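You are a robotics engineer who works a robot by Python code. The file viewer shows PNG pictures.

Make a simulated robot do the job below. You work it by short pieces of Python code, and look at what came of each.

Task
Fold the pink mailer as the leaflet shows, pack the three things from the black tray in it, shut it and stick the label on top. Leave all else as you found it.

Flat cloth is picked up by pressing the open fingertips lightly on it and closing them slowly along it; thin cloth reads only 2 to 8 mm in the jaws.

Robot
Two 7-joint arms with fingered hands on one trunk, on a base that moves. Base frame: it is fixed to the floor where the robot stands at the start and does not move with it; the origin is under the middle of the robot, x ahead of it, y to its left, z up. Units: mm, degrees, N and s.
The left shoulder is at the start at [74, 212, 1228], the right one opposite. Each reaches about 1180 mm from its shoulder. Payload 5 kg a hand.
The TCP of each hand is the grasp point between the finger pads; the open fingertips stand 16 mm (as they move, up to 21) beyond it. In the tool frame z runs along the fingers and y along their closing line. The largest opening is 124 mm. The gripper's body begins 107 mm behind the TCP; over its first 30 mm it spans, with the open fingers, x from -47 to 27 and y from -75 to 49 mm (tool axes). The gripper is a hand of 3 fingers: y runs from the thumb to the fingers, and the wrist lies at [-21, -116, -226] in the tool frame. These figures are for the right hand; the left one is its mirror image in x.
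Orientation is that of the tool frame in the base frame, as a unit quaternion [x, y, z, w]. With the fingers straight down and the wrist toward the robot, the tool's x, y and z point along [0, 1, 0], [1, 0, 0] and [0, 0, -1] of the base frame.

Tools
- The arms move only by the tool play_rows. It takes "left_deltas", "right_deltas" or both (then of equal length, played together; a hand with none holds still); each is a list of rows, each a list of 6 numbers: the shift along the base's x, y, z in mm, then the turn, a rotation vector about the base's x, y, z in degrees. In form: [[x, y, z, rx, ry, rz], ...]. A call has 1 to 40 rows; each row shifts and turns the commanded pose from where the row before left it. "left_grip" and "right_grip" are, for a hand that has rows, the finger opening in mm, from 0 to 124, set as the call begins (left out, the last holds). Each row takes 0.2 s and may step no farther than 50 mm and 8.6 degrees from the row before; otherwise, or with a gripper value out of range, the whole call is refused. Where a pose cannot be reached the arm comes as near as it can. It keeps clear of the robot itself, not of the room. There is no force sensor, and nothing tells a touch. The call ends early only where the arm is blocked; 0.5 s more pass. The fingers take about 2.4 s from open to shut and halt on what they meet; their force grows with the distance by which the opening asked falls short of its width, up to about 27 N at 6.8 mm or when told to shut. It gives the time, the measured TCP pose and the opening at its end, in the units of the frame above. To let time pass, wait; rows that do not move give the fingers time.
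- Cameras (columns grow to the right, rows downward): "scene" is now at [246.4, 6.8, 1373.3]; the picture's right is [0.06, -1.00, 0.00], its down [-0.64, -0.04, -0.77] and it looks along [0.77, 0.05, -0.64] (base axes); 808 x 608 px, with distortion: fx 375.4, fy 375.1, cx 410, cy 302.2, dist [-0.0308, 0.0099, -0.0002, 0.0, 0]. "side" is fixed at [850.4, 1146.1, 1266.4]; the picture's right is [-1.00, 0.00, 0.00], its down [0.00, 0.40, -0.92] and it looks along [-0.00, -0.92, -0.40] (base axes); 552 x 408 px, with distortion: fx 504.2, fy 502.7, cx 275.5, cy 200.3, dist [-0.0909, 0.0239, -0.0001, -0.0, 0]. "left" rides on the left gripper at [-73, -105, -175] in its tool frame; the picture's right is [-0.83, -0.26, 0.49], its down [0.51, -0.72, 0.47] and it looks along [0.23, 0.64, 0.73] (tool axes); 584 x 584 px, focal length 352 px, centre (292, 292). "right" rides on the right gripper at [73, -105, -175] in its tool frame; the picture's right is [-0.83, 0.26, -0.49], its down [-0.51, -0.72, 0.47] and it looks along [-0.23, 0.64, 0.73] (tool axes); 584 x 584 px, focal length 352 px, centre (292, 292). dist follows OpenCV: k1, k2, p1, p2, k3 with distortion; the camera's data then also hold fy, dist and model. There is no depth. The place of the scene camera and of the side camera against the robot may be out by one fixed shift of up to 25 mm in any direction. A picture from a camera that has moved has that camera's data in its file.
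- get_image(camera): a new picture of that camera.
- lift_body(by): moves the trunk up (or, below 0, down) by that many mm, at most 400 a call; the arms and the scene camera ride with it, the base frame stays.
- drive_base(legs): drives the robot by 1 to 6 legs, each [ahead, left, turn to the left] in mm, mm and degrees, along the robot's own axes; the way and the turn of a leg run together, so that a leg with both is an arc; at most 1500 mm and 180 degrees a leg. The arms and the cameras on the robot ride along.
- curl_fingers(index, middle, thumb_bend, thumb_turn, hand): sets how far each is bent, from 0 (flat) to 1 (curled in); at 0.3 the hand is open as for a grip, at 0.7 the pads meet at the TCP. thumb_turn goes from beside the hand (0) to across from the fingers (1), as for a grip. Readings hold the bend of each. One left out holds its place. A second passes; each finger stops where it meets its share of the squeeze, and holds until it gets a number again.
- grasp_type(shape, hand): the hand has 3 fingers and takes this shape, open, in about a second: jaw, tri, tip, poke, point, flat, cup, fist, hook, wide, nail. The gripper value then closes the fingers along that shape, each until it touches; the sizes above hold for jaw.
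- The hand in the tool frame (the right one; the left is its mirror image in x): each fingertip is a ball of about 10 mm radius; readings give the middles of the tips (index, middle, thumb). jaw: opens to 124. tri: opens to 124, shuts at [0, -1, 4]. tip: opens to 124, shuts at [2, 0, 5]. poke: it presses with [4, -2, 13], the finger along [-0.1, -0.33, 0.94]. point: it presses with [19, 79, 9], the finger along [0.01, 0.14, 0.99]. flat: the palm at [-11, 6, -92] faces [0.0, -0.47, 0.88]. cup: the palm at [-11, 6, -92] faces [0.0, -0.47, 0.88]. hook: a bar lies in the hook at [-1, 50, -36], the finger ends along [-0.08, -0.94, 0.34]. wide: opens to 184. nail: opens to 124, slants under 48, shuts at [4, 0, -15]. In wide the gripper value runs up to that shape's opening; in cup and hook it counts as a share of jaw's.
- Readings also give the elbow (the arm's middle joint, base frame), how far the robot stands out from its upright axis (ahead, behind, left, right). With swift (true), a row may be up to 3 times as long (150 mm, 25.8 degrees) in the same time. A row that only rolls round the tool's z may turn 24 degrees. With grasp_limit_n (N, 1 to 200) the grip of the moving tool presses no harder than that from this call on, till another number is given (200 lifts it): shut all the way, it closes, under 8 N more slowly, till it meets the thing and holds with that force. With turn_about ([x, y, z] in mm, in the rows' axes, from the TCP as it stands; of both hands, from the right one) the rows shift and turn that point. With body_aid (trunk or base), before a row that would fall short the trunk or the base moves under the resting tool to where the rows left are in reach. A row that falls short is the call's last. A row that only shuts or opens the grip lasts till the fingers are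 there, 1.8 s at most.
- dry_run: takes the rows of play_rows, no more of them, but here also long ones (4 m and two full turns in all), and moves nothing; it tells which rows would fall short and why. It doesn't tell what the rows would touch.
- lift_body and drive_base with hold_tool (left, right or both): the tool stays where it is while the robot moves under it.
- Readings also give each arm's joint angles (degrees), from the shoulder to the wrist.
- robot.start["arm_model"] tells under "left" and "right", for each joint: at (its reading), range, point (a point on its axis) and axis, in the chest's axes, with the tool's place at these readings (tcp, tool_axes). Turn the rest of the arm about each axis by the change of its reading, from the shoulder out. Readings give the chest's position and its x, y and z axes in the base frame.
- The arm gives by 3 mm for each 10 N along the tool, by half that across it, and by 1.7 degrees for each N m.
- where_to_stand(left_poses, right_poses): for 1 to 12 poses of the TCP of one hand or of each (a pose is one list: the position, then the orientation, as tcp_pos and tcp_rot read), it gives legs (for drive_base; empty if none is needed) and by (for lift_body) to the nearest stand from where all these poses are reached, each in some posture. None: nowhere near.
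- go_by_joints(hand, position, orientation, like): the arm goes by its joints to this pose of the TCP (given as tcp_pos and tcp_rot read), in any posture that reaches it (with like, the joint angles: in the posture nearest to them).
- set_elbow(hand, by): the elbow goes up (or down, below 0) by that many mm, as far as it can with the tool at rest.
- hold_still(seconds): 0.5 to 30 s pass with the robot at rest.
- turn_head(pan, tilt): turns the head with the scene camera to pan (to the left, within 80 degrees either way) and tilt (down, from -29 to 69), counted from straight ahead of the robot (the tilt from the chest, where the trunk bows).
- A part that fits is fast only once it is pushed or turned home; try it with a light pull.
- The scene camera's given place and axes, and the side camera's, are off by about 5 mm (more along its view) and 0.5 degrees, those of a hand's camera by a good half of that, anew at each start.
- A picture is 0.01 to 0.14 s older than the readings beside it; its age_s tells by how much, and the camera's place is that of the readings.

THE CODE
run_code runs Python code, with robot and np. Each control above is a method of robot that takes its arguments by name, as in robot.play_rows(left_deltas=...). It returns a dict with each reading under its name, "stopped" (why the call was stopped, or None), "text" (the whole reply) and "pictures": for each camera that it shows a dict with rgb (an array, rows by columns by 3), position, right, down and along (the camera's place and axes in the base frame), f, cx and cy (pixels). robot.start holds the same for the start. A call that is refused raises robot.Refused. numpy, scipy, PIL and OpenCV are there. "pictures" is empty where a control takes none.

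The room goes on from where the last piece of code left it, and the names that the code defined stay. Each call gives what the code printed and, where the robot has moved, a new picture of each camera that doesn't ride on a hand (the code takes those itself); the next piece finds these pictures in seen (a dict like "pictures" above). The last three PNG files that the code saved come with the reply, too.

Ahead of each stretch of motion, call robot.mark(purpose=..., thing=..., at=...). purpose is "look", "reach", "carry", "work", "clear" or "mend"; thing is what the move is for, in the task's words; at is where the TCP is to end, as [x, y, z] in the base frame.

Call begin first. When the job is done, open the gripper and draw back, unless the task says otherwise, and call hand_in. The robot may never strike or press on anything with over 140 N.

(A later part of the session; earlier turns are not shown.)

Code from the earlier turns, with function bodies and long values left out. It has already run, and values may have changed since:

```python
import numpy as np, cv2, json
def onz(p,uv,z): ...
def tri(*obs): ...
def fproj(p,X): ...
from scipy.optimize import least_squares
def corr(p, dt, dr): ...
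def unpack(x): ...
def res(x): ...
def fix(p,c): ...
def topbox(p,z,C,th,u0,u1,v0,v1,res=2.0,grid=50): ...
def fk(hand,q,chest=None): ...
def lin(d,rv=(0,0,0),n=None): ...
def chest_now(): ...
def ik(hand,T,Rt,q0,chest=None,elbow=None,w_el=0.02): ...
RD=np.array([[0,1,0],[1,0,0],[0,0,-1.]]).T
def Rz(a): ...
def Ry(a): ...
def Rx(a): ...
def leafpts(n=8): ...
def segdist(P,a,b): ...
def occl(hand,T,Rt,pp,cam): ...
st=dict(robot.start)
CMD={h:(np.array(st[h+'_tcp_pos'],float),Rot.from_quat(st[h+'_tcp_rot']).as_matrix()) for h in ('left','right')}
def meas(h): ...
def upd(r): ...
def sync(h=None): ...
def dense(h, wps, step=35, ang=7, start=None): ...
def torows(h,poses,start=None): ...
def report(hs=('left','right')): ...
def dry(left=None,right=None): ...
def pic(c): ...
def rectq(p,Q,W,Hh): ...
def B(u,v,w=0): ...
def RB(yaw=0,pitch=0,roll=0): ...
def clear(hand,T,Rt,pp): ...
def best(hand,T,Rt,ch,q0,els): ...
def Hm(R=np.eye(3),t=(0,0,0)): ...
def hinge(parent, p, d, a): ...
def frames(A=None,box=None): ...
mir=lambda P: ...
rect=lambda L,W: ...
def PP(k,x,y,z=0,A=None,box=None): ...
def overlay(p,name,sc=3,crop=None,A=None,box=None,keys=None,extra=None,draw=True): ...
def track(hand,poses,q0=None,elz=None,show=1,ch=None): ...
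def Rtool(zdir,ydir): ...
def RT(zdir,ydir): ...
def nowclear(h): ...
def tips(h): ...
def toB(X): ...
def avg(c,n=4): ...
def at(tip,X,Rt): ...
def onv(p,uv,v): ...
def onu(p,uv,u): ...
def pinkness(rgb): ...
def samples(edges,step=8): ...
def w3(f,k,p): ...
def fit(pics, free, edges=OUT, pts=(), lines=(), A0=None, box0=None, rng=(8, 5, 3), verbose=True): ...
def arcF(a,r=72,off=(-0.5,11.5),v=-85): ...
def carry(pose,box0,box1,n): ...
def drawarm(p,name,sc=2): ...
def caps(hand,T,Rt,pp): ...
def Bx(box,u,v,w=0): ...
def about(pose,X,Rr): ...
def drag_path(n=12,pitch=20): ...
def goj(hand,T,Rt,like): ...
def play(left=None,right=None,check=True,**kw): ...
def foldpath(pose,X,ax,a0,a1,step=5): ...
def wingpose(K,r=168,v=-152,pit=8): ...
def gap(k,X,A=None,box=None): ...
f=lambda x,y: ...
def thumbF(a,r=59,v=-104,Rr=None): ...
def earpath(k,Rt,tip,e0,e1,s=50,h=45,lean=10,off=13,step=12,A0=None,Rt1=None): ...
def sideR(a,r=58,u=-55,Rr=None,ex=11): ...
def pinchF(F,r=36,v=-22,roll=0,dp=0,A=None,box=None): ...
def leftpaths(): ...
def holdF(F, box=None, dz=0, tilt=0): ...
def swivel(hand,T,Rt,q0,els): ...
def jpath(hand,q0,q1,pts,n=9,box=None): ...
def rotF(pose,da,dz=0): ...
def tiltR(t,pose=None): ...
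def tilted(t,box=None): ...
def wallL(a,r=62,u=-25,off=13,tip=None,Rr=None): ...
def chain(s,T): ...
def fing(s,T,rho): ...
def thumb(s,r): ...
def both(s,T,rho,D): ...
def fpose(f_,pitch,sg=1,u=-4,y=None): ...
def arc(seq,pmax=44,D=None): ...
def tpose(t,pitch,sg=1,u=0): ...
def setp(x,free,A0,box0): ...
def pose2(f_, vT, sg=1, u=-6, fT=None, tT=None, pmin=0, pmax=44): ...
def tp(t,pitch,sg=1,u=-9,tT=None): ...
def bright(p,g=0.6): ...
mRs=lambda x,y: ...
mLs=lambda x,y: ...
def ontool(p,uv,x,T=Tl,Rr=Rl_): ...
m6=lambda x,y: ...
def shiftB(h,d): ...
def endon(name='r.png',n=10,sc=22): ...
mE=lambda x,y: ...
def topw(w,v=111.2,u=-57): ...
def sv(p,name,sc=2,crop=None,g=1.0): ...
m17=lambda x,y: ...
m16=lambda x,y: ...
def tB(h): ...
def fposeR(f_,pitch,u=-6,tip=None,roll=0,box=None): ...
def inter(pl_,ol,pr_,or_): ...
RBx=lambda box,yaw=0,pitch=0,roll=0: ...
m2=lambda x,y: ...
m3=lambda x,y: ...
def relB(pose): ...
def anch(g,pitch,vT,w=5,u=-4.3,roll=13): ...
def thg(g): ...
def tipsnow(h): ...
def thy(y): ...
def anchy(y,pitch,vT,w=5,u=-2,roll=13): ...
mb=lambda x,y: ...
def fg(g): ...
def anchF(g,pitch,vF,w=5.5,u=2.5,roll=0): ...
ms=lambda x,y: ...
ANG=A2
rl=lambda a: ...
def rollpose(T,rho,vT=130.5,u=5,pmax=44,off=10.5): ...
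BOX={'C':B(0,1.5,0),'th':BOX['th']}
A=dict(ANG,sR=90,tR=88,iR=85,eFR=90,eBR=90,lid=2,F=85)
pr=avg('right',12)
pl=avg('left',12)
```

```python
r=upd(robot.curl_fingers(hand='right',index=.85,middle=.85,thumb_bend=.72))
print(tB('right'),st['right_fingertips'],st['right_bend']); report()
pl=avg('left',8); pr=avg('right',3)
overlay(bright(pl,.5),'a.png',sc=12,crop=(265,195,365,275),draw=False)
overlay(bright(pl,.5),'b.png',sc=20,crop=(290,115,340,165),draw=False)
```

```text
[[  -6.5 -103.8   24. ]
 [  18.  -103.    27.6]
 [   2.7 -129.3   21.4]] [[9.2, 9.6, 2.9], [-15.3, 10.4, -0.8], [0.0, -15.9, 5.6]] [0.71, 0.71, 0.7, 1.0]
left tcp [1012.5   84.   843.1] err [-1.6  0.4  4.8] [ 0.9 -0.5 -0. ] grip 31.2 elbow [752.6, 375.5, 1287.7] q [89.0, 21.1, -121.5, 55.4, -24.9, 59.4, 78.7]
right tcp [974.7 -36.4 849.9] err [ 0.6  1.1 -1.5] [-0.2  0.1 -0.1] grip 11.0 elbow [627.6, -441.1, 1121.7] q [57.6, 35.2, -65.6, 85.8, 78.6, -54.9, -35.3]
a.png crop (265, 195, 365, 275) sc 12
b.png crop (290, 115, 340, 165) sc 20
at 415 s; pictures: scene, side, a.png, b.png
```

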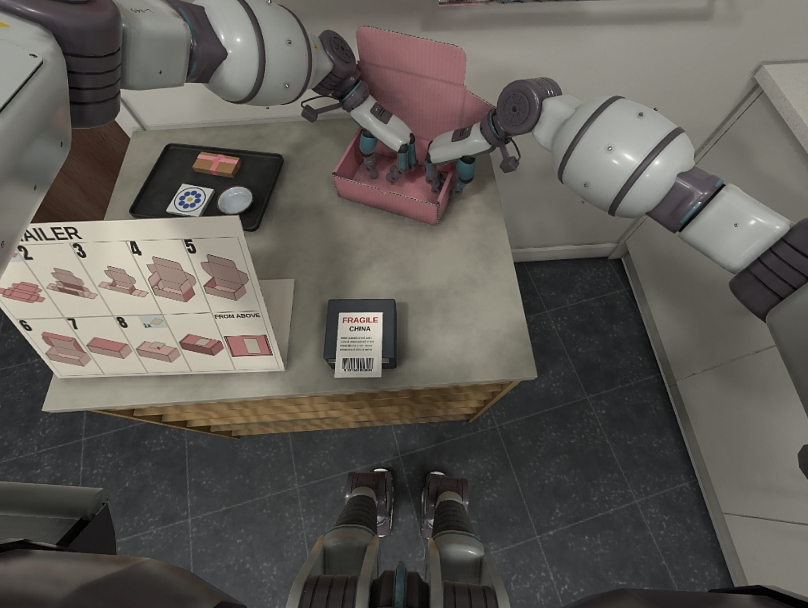

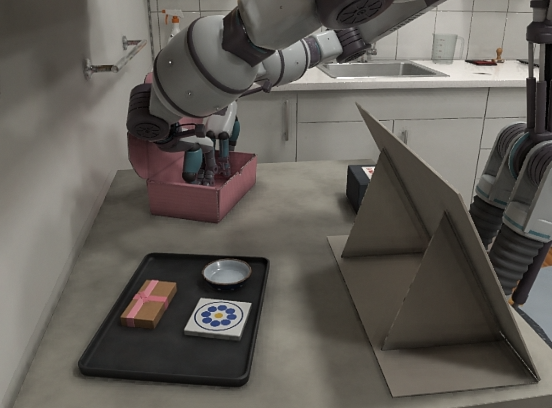

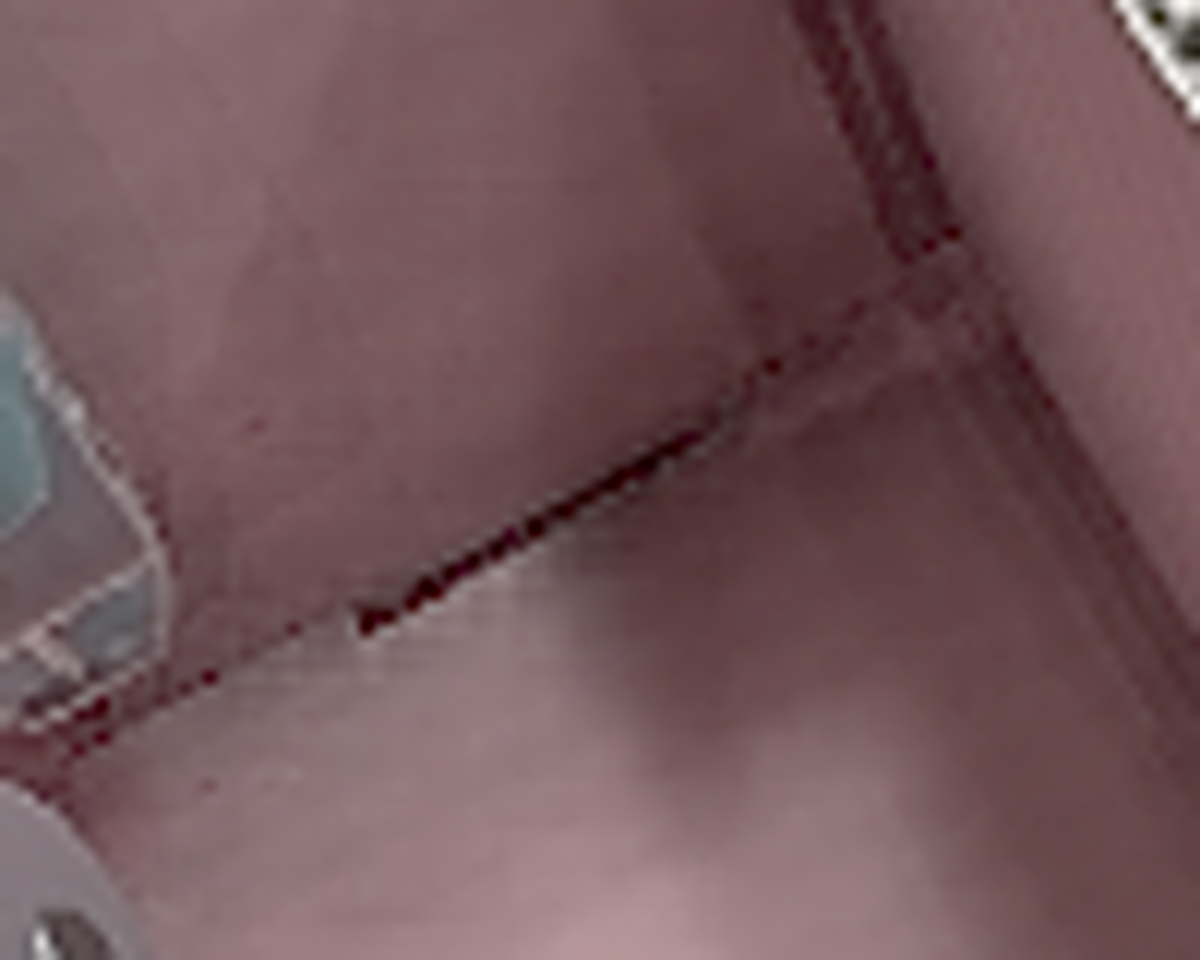

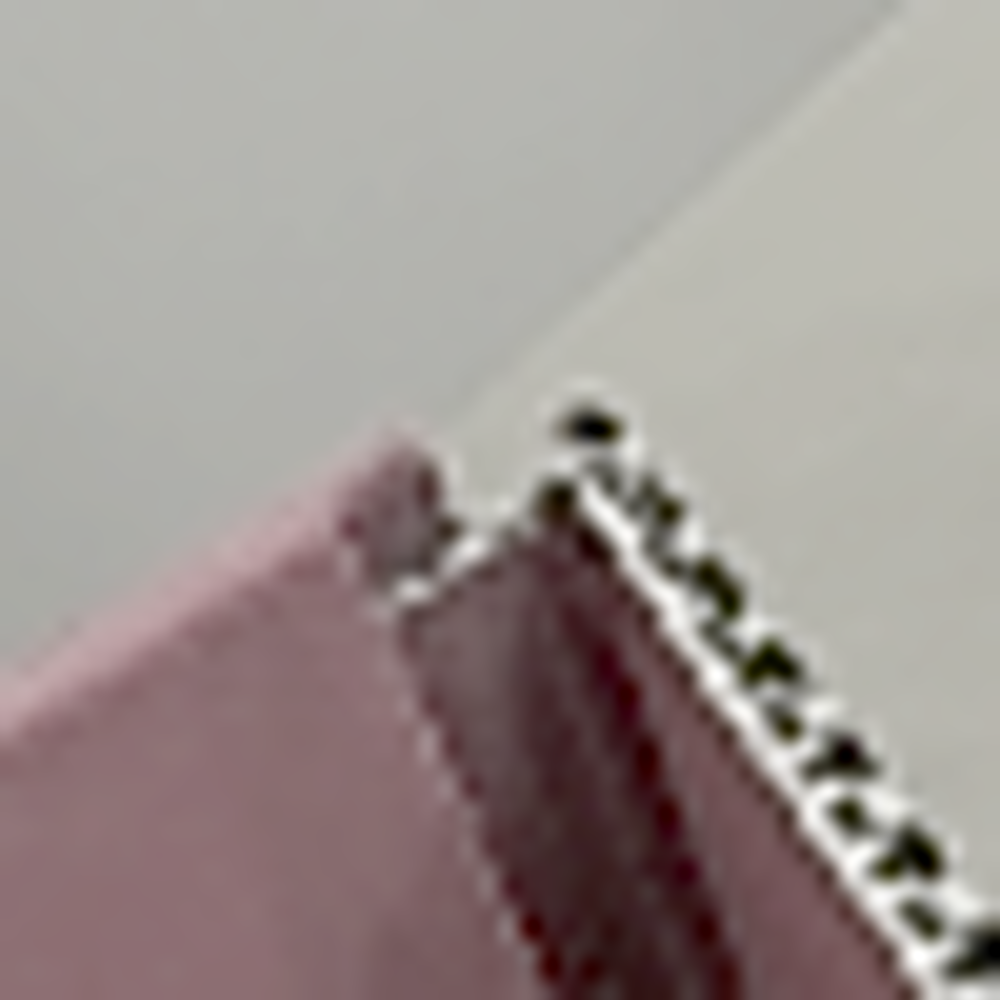

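```python
r=upd(robot.curl_fingers(hand='right',index=.63,middle=.63))
print(tB('right'),st['right_fingertips'],st['right_bend']); report()
pl=avg('left',8); pr=avg('right',3)
overlay(bright(pl,.5),'a.png',sc=12,crop=(265,195,365,275),draw=False)
overlay(bright(pl,.5),'b.png',sc=20,crop=(290,115,340,165),draw=False)
```

```text
[[  -6.2  -94.2   24. ]
 [  18.5  -91.    26.6]
 [   3.1 -130.3   22.8]] [[8.6, 19.8, 3.0], [-16.1, 23.0, 0.3], [-0.8, -16.3, 4.2]] [0.65, 0.64, 0.69, 1.0]
left tcp [1012.3   83.9  843. ] err [-1.8  0.3  4.7] [ 1.1 -0.8  0.1] grip 31.3 elbow [751.6, 374.2, 1286.0] q [89.0, 21.1, -121.6, 55.5, -25.0, 59.4, 78.8]
right tcp [974.2 -36.9 850. ] err [ 0.1  0.6 -1.4] [-0.1  0.1 -0.2] grip 23.1 elbow [627.9, -438.3, 1123.5] q [57.5, 35.3, -65.5, 85.9, 78.6, -54.8, -35.2]
a.png crop (265, 195, 365, 275) sc 12
b.png crop (290, 115, 340, 165) sc 20
at 417 s; pictures: scene, side, a.png, b.png
```

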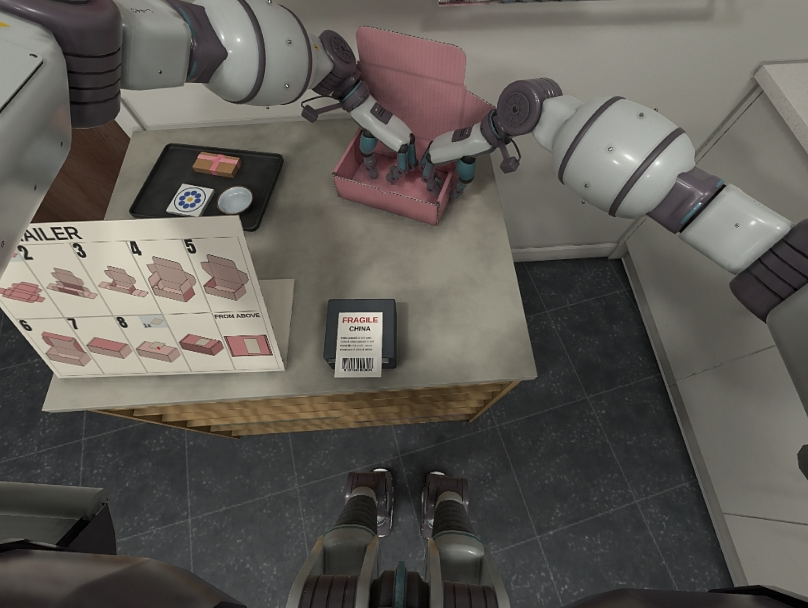

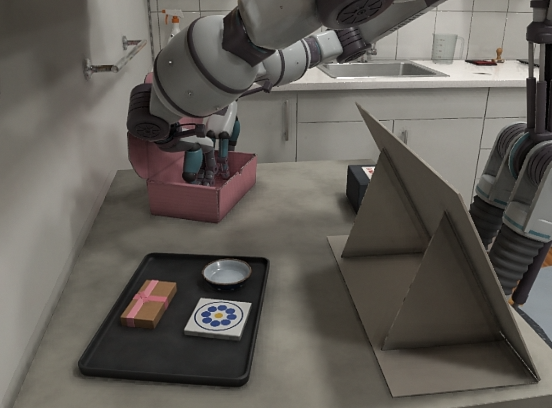

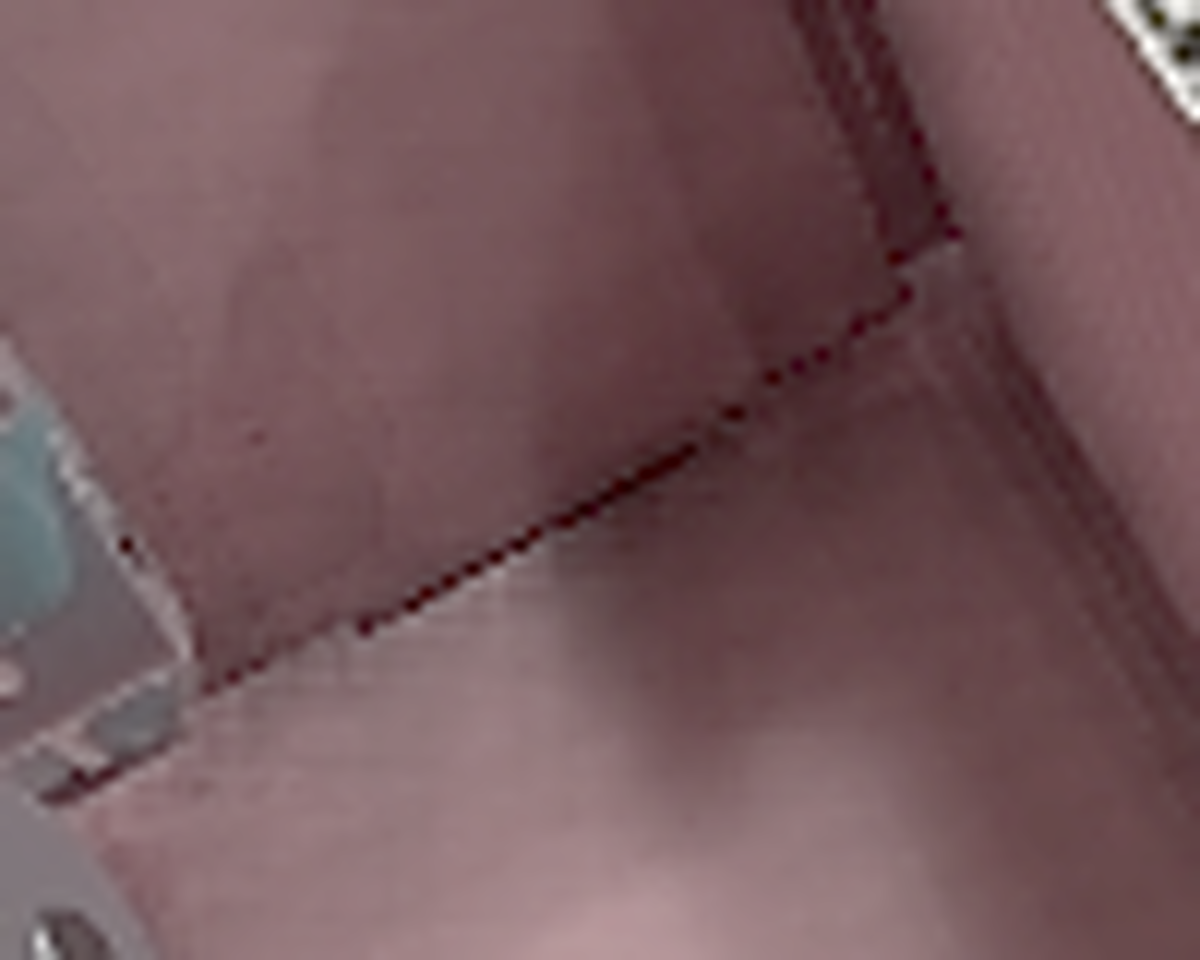

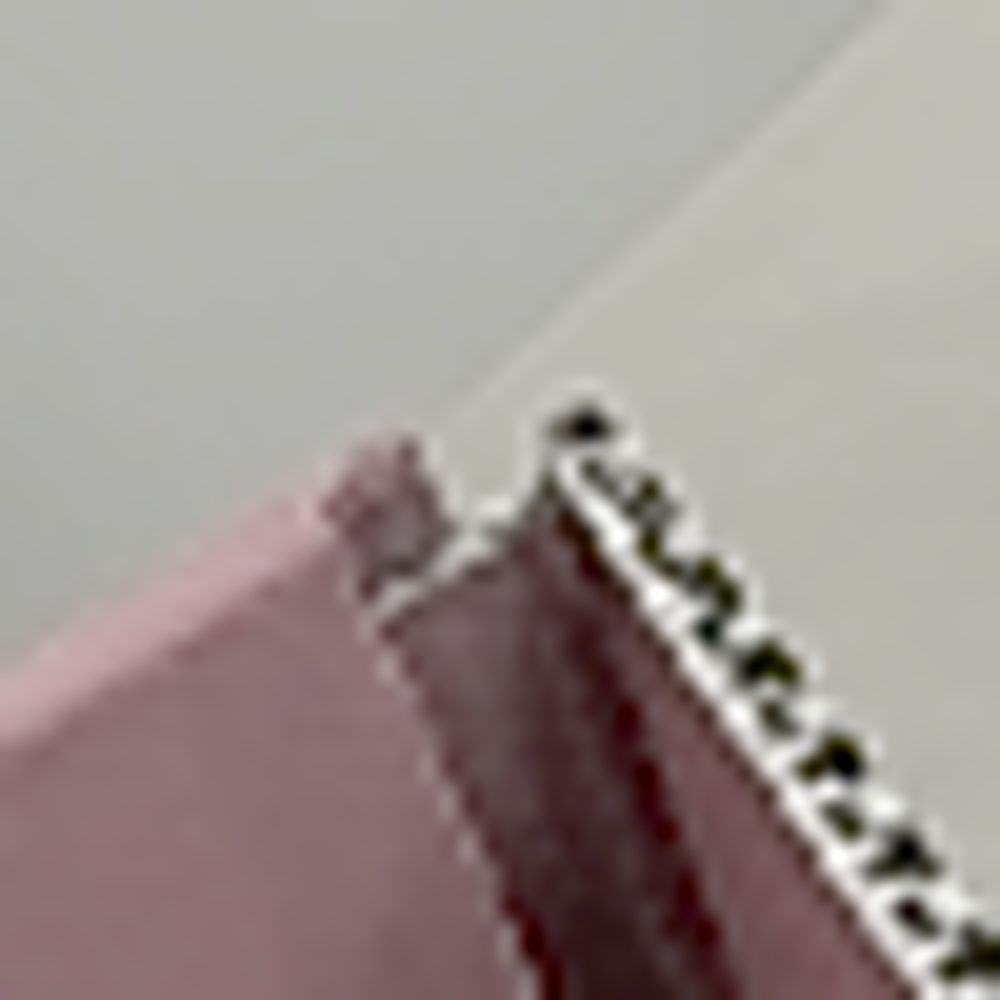

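```python
psn=avg('scene',10); psd=avg('side',10)
fa=overlay(bright(psn,.7),'a.png',sc=9,crop=(150,135,280,230),draw=False)
fb=overlay(bright(psd,.7),'b.png',sc=7,crop=(105,245,275,355),draw=False)
```

```text
a.png crop (150, 135, 280, 230) sc 9
b.png crop (105, 245, 275, 355) sc 7
at 417 s; pictures: a.png, b.png
```

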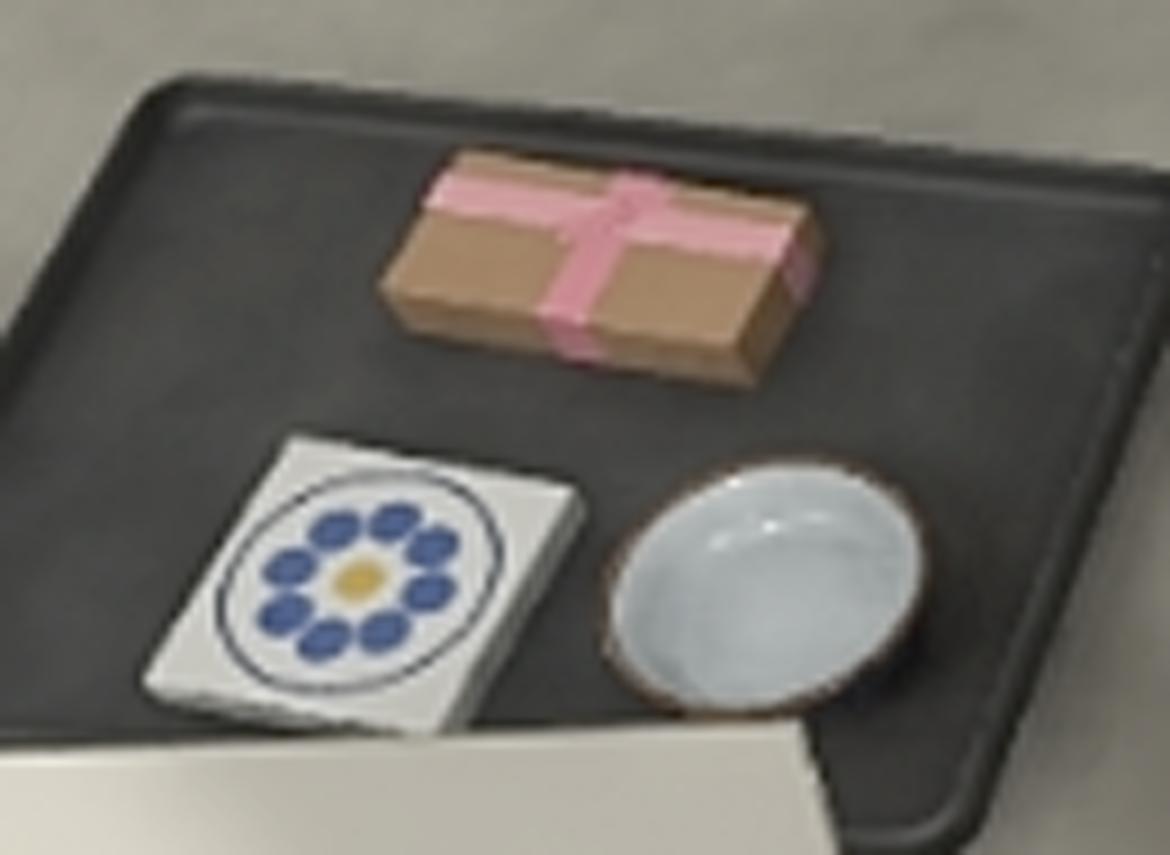

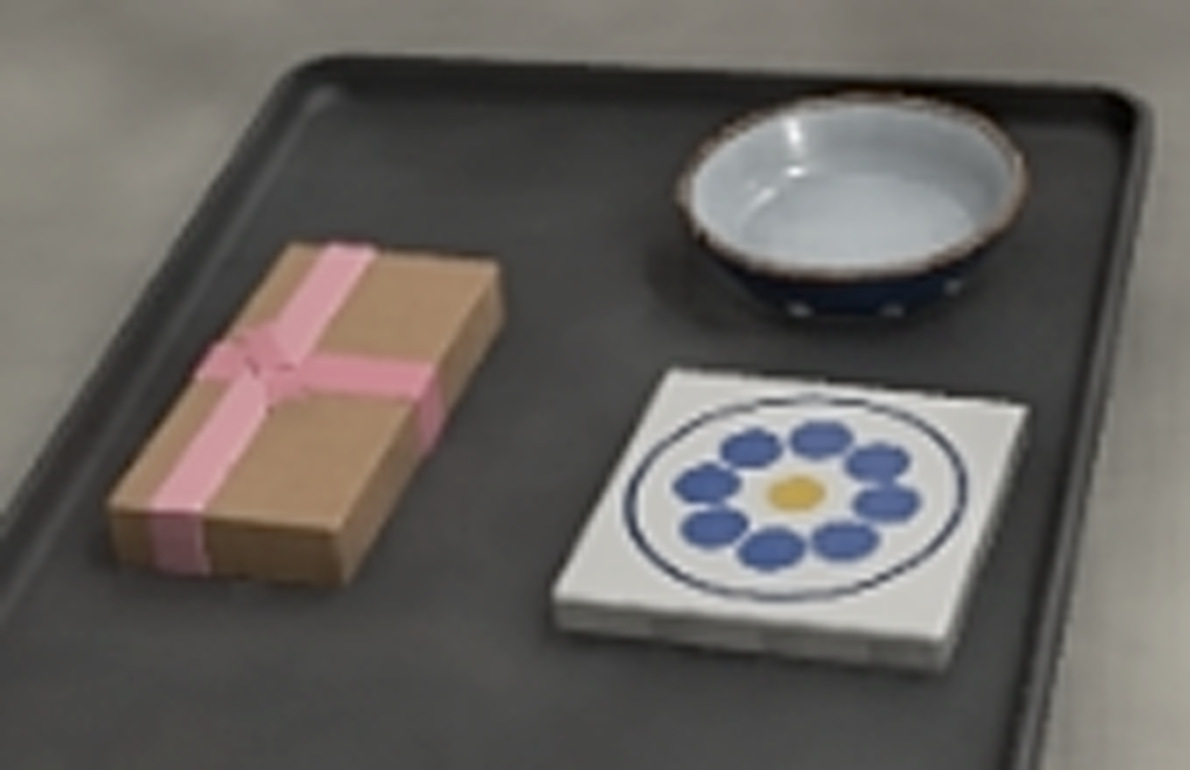

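```python
G=[tri((psn,fa(*a)),(psd,fb(*b))) for a,b in [((463,148),(110,507)),((810,207),(293,242)),((738,345),(498,262)),((380,288),(340,530)),((410,335),(345,588)),((755,385),(503,312))]]
for g in G: print(g)
Tl=[tri((psn,fa(*a)),(psd,fb(*b))) for a,b in [((293,435),(553,598)),((577,485),(672,368)),((435,738),(1028,405)),((143,680),(945,640)),((358,582),(797,494))]]
for g in Tl: print(g)
def rect(Q):
    Q=np.array(Q); c=Q.mean(0); a=(Q[0]+Q[1]-Q[2]-Q[3])/2; b=(Q[0]+Q[3]-Q[1]-Q[2])/2
    print('c',c.round(1),'a',np.linalg.norm(a).round(1),np.degrees(np.arctan2(a[1],a[0])).round(1),'b',np.linalg.norm(b).round(1),np.degrees(np.arctan2(b[1],b[0])).round(1)); return c
cG=rect([g[0] for g in G[:4]]); cT=rect([g[0] for g in Tl[:4]])
# tile thickness
for top,bot in (((553,598),(557,628)),((945,640),(943,668))):
    X=onz(psd,fb(*top),cT[2]); zs=np.arange(815,835,.1); d=[np.linalg.norm(fproj(psd,[X[0],X[1],z])[0]-np.array(fb(*bot))) for z in zs]; print('tile bottom z',zs[np.argmin(d)])
rim=[(psn,fa(*p)) for p in [(600,615),(628,537),(700,475),(790,452),(875,470),(928,550),(900,640),(820,698),(680,712),(622,678)]]+[(psd,fb(*p)) for p in [(678,195),(715,135),(790,102),(880,92),(965,105),(1028,178),(985,235),(910,272),(810,283),(725,255)]]
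def rs(x): return [np.linalg.norm(onz(p,uv,x[2])[:2]-x[:2])-x[3] for p,uv in rim]
so=least_squares(rs,[935,425,845,40]); print('bowl',so.x.round(1),so.fun.round(1)); bowl=so.x
for z in (823,825): print('bowl foot front',onz(psd,fb(845,318),z).round(1))
for p in [(320,58),(1140,95)]: print('tray',onz(psd,fb(*p),835).round(0))
for p in [(165,78),(965,850),(1170,172)]: print('tray',onz(psn,fa(*p),835).round(0))
print([tri((psn,fa(*a)),(psd,fb(*b))) for a,b in [((965,845),(1140,95))]])
```

```text
(array([1070.8,  553.9,  842.8]), [0.4, 0.4])
(array([1054.8,  455. ,  843.1]), [1.2, 1.2])
(array([1006.9,  462.1,  842.5]), [0.7, 0.7])
(array([1021.6,  561.4,  842.7]), [0.7, 0.7])
(array([1021.5,  561.3,  827.4]), [1.7, 1.7])
(array([1006.3,  463.1,  829.3]), [1.2, 1.2])
(array([977.3, 574.3, 836.1]), [0.4, 0.4])
(array([963.8, 495.2, 836.7]), [0.3, 0.3])
(array([885.3, 509. , 835.9]), [0.7, 0.7])
(array([898.7, 587.5, 836. ]), [0.4, 0.4])
(array([931.3, 542.1, 837. ]), [1.1, 1.1])
c [1038.5  508.1  842.8] a 49.1 -8.6 b 100.3 81.2
c [931.3 541.5 836.2] a 79.7 -9.8 b 79.9 80.3
tile bottom z 828.7000000000031
tile bottom z 829.3000000000033
bowl [928.4 432.8 845.9  41. ] [-0.4 -1.  -0.3 -0.5 -0.9 -1.6 -0.   0.2  1.   0.9  0.3  0.6  0.7  0.6  1.1 -1.2 -2.2  0.3  2.2  0.2]
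bowl foot front [930.3 455.2 823. ]
bowl foot front [930.  458.2 825. ]
tray [1073.  354.  835.]
tray [863. 375. 835.]
tray [1100.  651.  835.]
tray [859. 371. 835.]
tray [1078.  366.  835.]
[(array([862.5, 372.3, 833.1]), [0.8, 0.8])]
at 417 s; pictures: none, as the robot has not moved
```

```python
robot.mark(purpose='clear',thing='right side wall of the pink mailer',at=[float(x) for x in CMD['right'][0]])
r=upd(robot.curl_fingers(hand='right',index=.56,middle=.56,thumb_bend=.53))
print(tB('right'),st['right_bend']); report()
pl=avg('left',8); pr=avg('right',4); psn=avg('scene',4); psd=avg('side',4)
overlay(bright(pl,.5),'a.png',sc=12,crop=(265,195,365,275),draw=False)
A=dict(ANG,sR=90,tR=90,iR=90,eFR=90,eBR=90,lid=2,F=85,sL=90,tL=90,iL=90)
overlay(bright(pl),'b.png',sc=2,crop=(0,0,584,584),A=A)
overlay(bright(pr),'c.png',sc=3,crop=(60,20,444,404),A=A,keys=['sR','tR','iR','F','sL','iL'])
```

```text
[[  -6.1  -82.4   21.6]
 [  17.4  -82.8   22.3]
 [   2.9 -151.5   23.4]] [0.56, 0.56, 0.54, 1.0]
left tcp [1012.3   83.9  843. ] err [-1.8  0.3  4.7] [ 1.2 -0.7  0.1] grip 31.3 elbow [751.6, 374.2, 1286.0] q [89.0, 21.1, -121.6, 55.5, -25.0, 59.4, 78.8]
right tcp [974.4 -36.5 849.8] err [ 0.3  1.  -1.6] [-0.1  0.1 -0.1] grip 54.4 elbow [628.8, -440.2, 1120.3] q [57.5, 35.2, -65.5, 85.9, 78.6, -54.7, -35.3]
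a.png crop (265, 195, 365, 275) sc 12
b.png crop (0, 0, 584, 584) sc 2
c.png crop (60, 20, 444, 404) sc 3
at 418 s; pictures: scene, side, a.png, b.png, c.png
```

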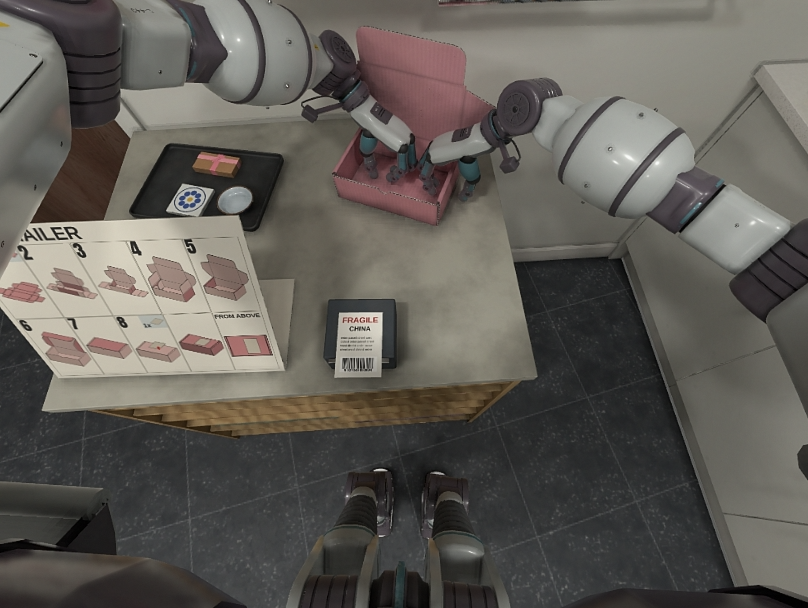

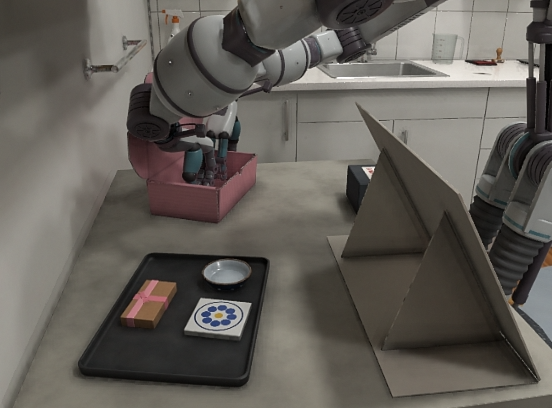

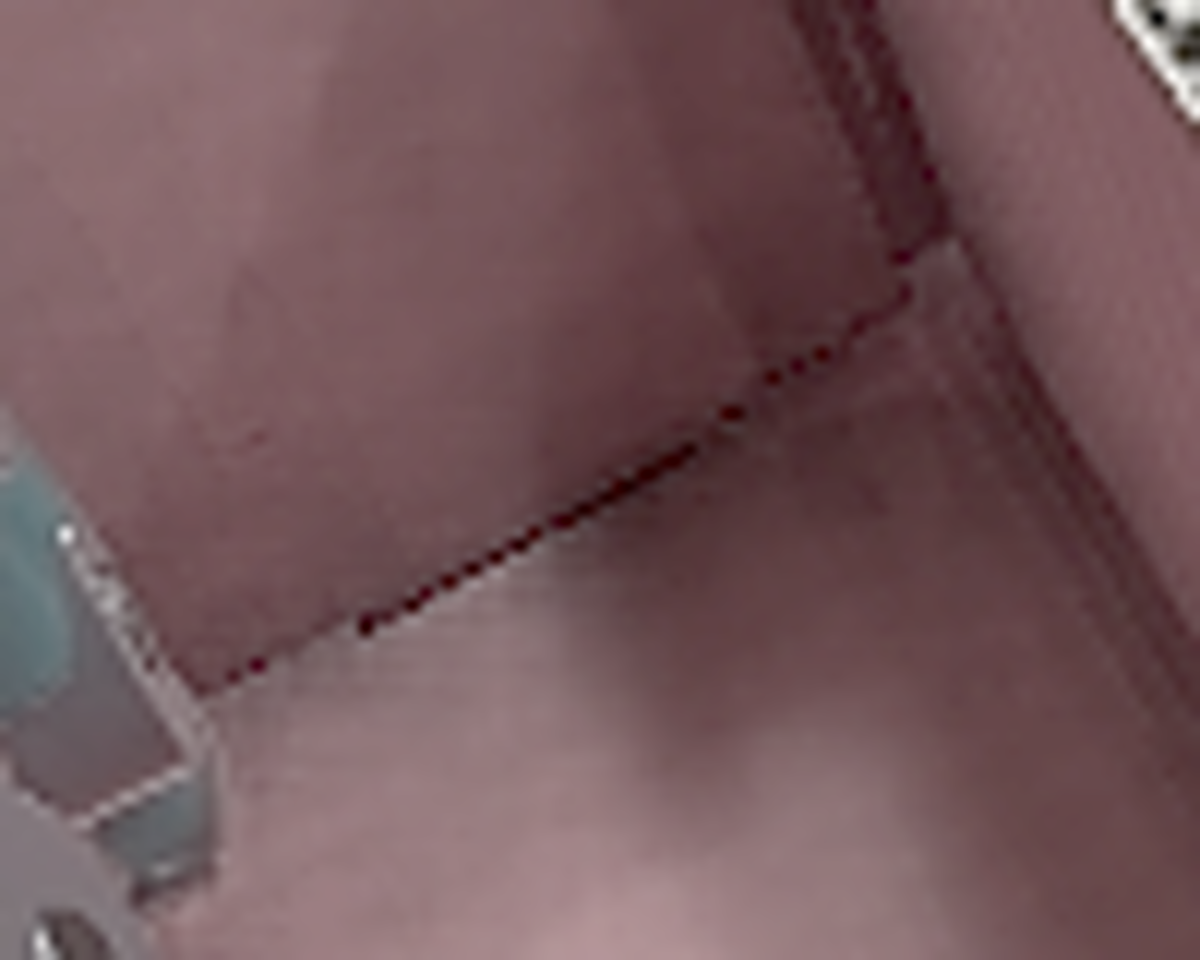

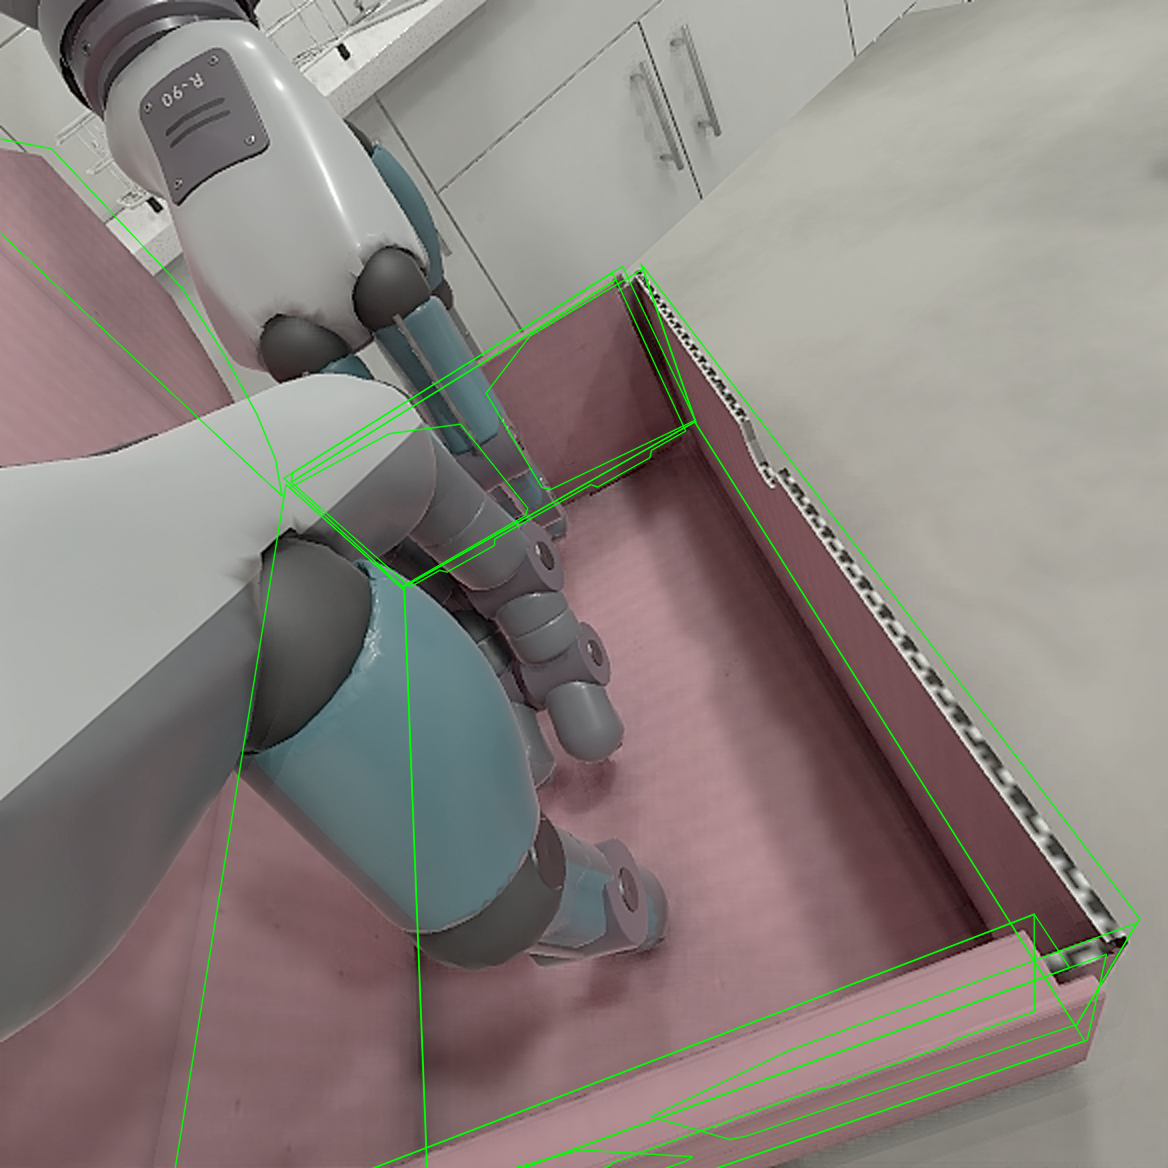

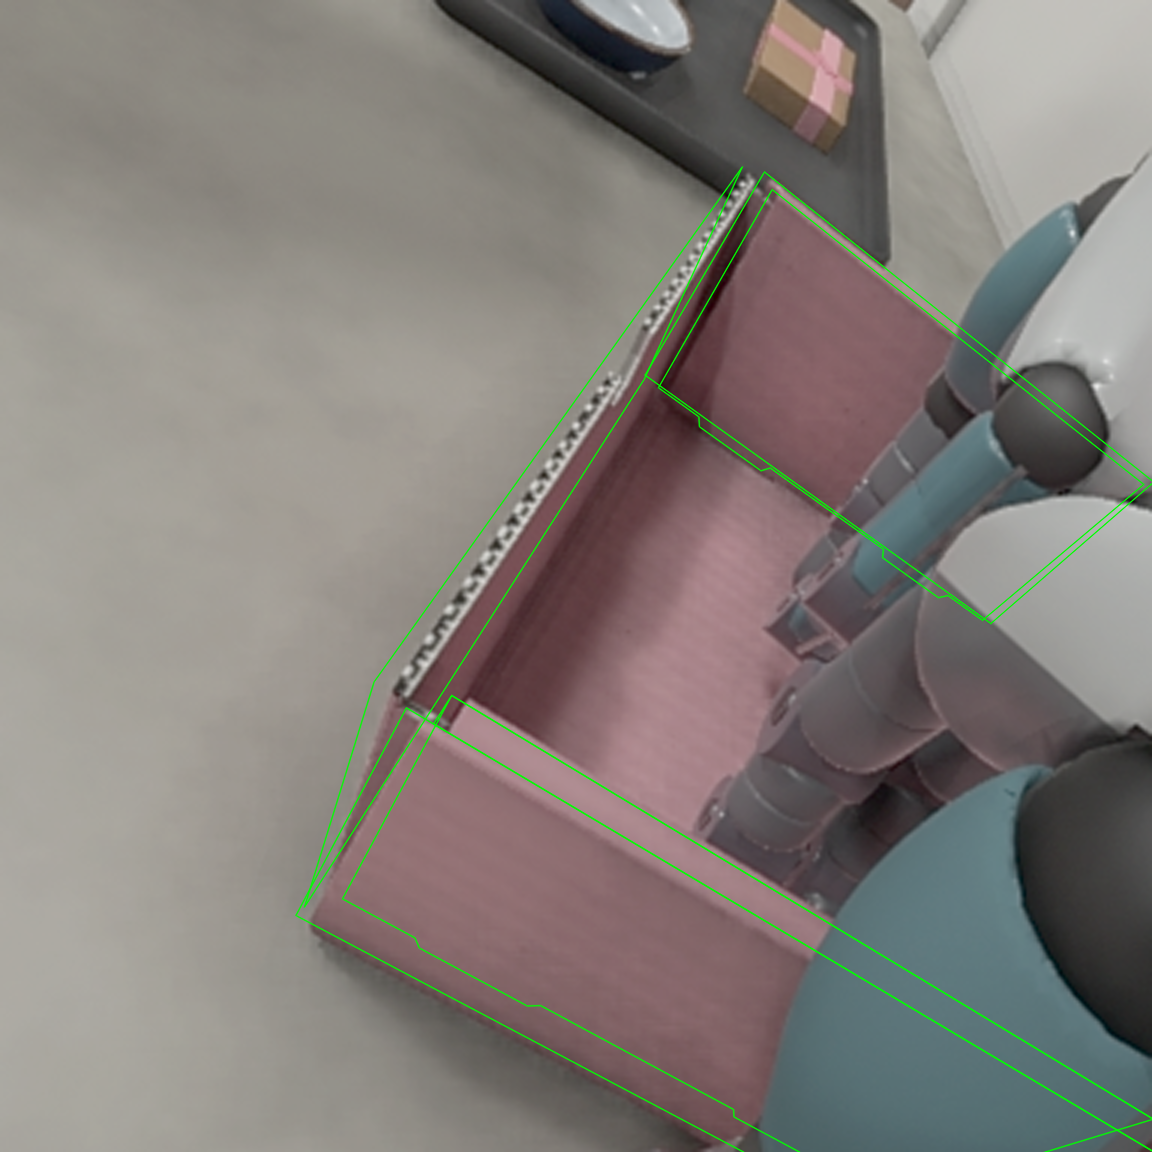

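```python
pts=[(pl,'F',(74.5,116),m2(638,274)),(pl,'F',(74.5,-116),m2(1125,938)),(pl,'sL',(0,77.5),m2(1087,1058)),(pr,'F',(74.5,116),(60+(402+.5)/3-.5,20+(690+.5)/3-.5)),(pr,'F',(74.5,-116),(60+(750+.5)/3-.5,20+(180+.5)/3-.5)),(pr,'sR',(0,-77.5),(60+(311+.5)/3-.5,20+(925+.5)/3-.5))]
A2,b2=fit([psn,psd],['x','y','th','F','lid','tuck','wR','wL'],edges={'tuck': [(0, 1), (3, 4), (6, 7)], 'wR': [(5, 6)],'wL':[(2,3),(3,4),(4,5),(5,6)]},pts=pts,A0=A,box0=BOX)
BOX={'C':b2['C'],'th':b2['th']}; ANG=A2
RA=lambda yaw,pitch=0,roll=0: Rz(yaw)@Ry(-pitch)@Rx(roll)@RD
RG=RA(-98.7,1,13)
midj=np.array([2.,0,4])
Ggrip=at(midj,[cG[0],cG[1],827.5+14.5],RG)
Gh=(Ggrip[0]+[0,0,75],RG)
print(relB(CMD['left']),relB(CMD['right']))
wl=[shiftB('left',[-2,0,20])+(20,),(B(-5,22,105),RB(-90,6,6),40),(B(-12,140,140),RB(-86,4,12),45),(np.array([1030,400,950.]),RG,48),Gh+(45,)]
PL=dense('left',wl)
o=track('left',PL+[Ggrip],show=2)
ixJ=np.array([8.5,33,4.8])
def page(X,a=0,roll=65,sg=1,tip=None):
    tip=ixJ*[sg,1,1] if tip is None else tip
    return at(tip,X,RB(-a*sg,0,roll*sg))
Rw=page(B(90,-175,272),-5)
wr=[shiftB('right',[0,0,25])+(25,),shiftB('right',[-3,-5,95])+(35,),(B(10,-175,200),RB(55,0,30),40),Rw+(40,)]
PR=dense('right',wr,ang=8)
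print(len(PL),len(PR)); o=track('right',PR,show=2)
for q in PR: print(gap('wR',q[0]+np.array([[9,31,5],[-16,31,5],[0,-37,3]])@q[1].T).round(0).tolist())
```

```text
pose [1007.4   74.1  823. ] -16.66 {'F': 86.3, 'lid': 1.4, 'tuck': 4.1, 'wR': 2.5, 'wL': 1.5} rms 0.21 [39, 14]
(array([ 3.7, 11. , 15.3]), array([-89.8,  -7. ,  -4.5])) (array([   0. , -116.4,   28.4]), array([89.7,  0. ,  0. ]))
0 [1013.   84.  848.] [  89.   21. -121.   55.  -24.   61.   78.] 0.0 [ 752.  377. 1286.] {}
2 [1011.   90.  893.] [  94.   27. -120.   66.  -27.   54.   80.] 0.0 [ 741.  421. 1324.] {'shelf': (93, 'bulb')}
4 [1018.  135.  940.] [  98.   35. -120.   75.  -30.   48.   79.] 0.0 [ 714.  479. 1361.] {'shelf': (78, 'bulb')}
6 [1036.  212.  963.] [ 101.   41. -121.   76.  -30.   48.   75.] 0.0 [ 685.  521. 1378.] {'shelf': (72, 'bulb')}
8 [1033.  306.  956.] [ 102.   46. -124.   74.  -28.   51.   70.] 0.0 [ 656.  556. 1382.] {'shelf': (77, 'wrist')}
10 [1030.  400.  950.] [ 103.   50. -127.   69.  -27.   55.   64.] 0.0 [ 632.  580. 1381.] {'shelf': (81, 'wrist')}
12 [1034.  472.  930.] [  99.   50. -127.   59.  -23.   61.   56.] 0.0 [ 631.  580. 1361.] {'shelf': (91, 'bulb')}
14 [1036.  509.  845.] [  88.   45. -126.   44.  -16.   65.   47.] 0.0 [ 653.  549. 1296.] {'leaf': (119, 'fore')}
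14 18
0 [974. -37. 876.] [ 58.  36. -64.  88.  78. -57. -34.] 0.0 [ 628. -446. 1127.] {}
2 [971. -40. 923.] [ 59.  37. -61.  92.  78. -61. -31.] 0.0 [ 629. -454. 1136.] {}
4 [969. -51. 959.] [ 59.  38. -57.  93.  80. -64. -25.] 0.0 [ 624. -464. 1141.] {}
6 [968. -69. 985.] [ 57.  40. -53.  93.  84. -64. -14.] 0.0 [ 611. -480. 1142.] {}
8 [ 967.  -87. 1010.] [ 55.  43. -49.  94.  87. -64.  -2.] 0.0 [ 595. -496. 1142.] {}
10 [ 972.  -99. 1031.] [ 52.  45. -45.  96.  89. -59.   9.] 0.0 [ 572. -513. 1138.] {}
12 [ 983. -105. 1048.] [ 47.  48. -42.  99.  88. -50.  20.] 0.0 [ 544. -529. 1130.] {}
14 [ 994. -111. 1064.] [ 43.  50. -39. 102.  83. -40.  35.] 0.0 [ 517. -542. 1124.] {}
16 [1004. -117. 1081.] [ 38.  50. -36. 106.  70. -32.  57.] 0.0 [ 495. -547. 1112.] {}
17 [1010. -120. 1089.] [ 35.  49. -34. 108.  60. -31.  70.] 0.0 [ 484. -543. 1100.] {}
[[-18.0, -25.0, 88.0], [-19.0, -25.0, 63.0], [50.0, -23.0, 76.0]]
[[-16.0, -1.0, 88.0], [-17.0, -2.0, 63.0], [52.0, 1.0, 76.0]]
[[-14.0, 22.0, 89.0], [-15.0, 22.0, 64.0], [53.0, 24.0, 77.0]]
[[-13.0, 46.0, 89.0], [-14.0, 45.0, 64.0], [55.0, 47.0, 77.0]]
[[-5.0, 60.0, 84.0], [-3.0, 57.0, 59.0], [64.0, 59.0, 79.0]]
[[3.0, 74.0, 78.0], [7.0, 69.0, 54.0], [72.0, 72.0, 80.0]]
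[[12.0, 87.0, 72.0], [18.0, 80.0, 49.0], [80.0, 84.0, 81.0]]
[[21.0, 101.0, 66.0], [29.0, 92.0, 44.0], [87.0, 97.0, 82.0]]
[[30.0, 114.0, 60.0], [40.0, 103.0, 40.0], [94.0, 111.0, 83.0]]
[[39.0, 127.0, 54.0], [51.0, 114.0, 36.0], [101.0, 125.0, 83.0]]
[[41.0, 136.0, 45.0], [54.0, 122.0, 28.0], [100.0, 132.0, 80.0]]
[[44.0, 146.0, 35.0], [57.0, 130.0, 21.0], [98.0, 139.0, 77.0]]
[[47.0, 155.0, 26.0], [61.0, 138.0, 14.0], [96.0, 147.0, 74.0]]
[[50.0, 164.0, 17.0], [64.0, 146.0, 7.0], [93.0, 155.0, 70.0]]
[[54.0, 173.0, 8.0], [67.0, 153.0, 0.0], [90.0, 164.0, 65.0]]
[[58.0, 182.0, -1.0], [71.0, 161.0, -6.0], [87.0, 173.0, 61.0]]
[[63.0, 190.0, -9.0], [74.0, 168.0, -12.0], [85.0, 182.0, 55.0]]
[[67.0, 198.0, -17.0], [78.0, 175.0, -18.0], [82.0, 192.0, 50.0]]
at 418 s; pictures: none, as the robot has not moved
```

```python
robot.mark(purpose='reach',thing='gift box in the black tray',at=[float(x) for x in Ggrip[0]])
r=play(left=PL,right=PR,lg=124)
print(nowclear('left'),nowclear('right'),st['left_fingertips'])
ps={c:avg(c,4) for c in ['scene','side','left','right']}
pl,pr,psn,psd=ps['left'],ps['right'],ps['scene'],ps['side']
ex=[g[0] for g in G[:4]]+[g[0] for g in Tl[:4]]+[np.array([bowl[0]+bowl[3]*np.cos(a),bowl[1]+bowl[3]*np.sin(a),bowl[2]]) for a in np.arange(0,6.28,.785)]
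overlay(bright(pl,.75),'b.png',sc=2,crop=(0,0,584,584),draw=False,extra=ex)
overlay(psn,'a.png',sc=None)
overlay(bright(pr),'c.png',sc=2,crop=(0,0,584,584))
```

```text
left tcp [1033.9  510.7  920.6] err [-1.8  2.1  0.2] [-0.2 -0.1  0.1] grip 123.7 elbow [626.0, 581.8, 1332.9] q [93.5, 51.3, -118.3, 53.2, -27.6, 66.3, 55.4]
right tcp [1007.9 -118.9 1089.7] err [-1.7  1.6  0.4] [-0.1  0.1  0.1] grip 53.8 elbow [492.3, -564.2, 1134.0] q [40.4, 53.7, -41.7, 108.8, 58.2, -26.2, 76.7]
{'shelf': (99, 'bulb')} {} [[-8.1, 71.1, 4.1], [15.8, 72.0, 4.9], [0.0, -72.1, 1.8]]
b.png crop (0, 0, 584, 584) sc 2
a.png crop (308, 5, 517, 245) sc 5.0
c.png crop (0, 0, 584, 584) sc 2
at 423 s; pictures: scene, side, b.png, a.png, c.png
```

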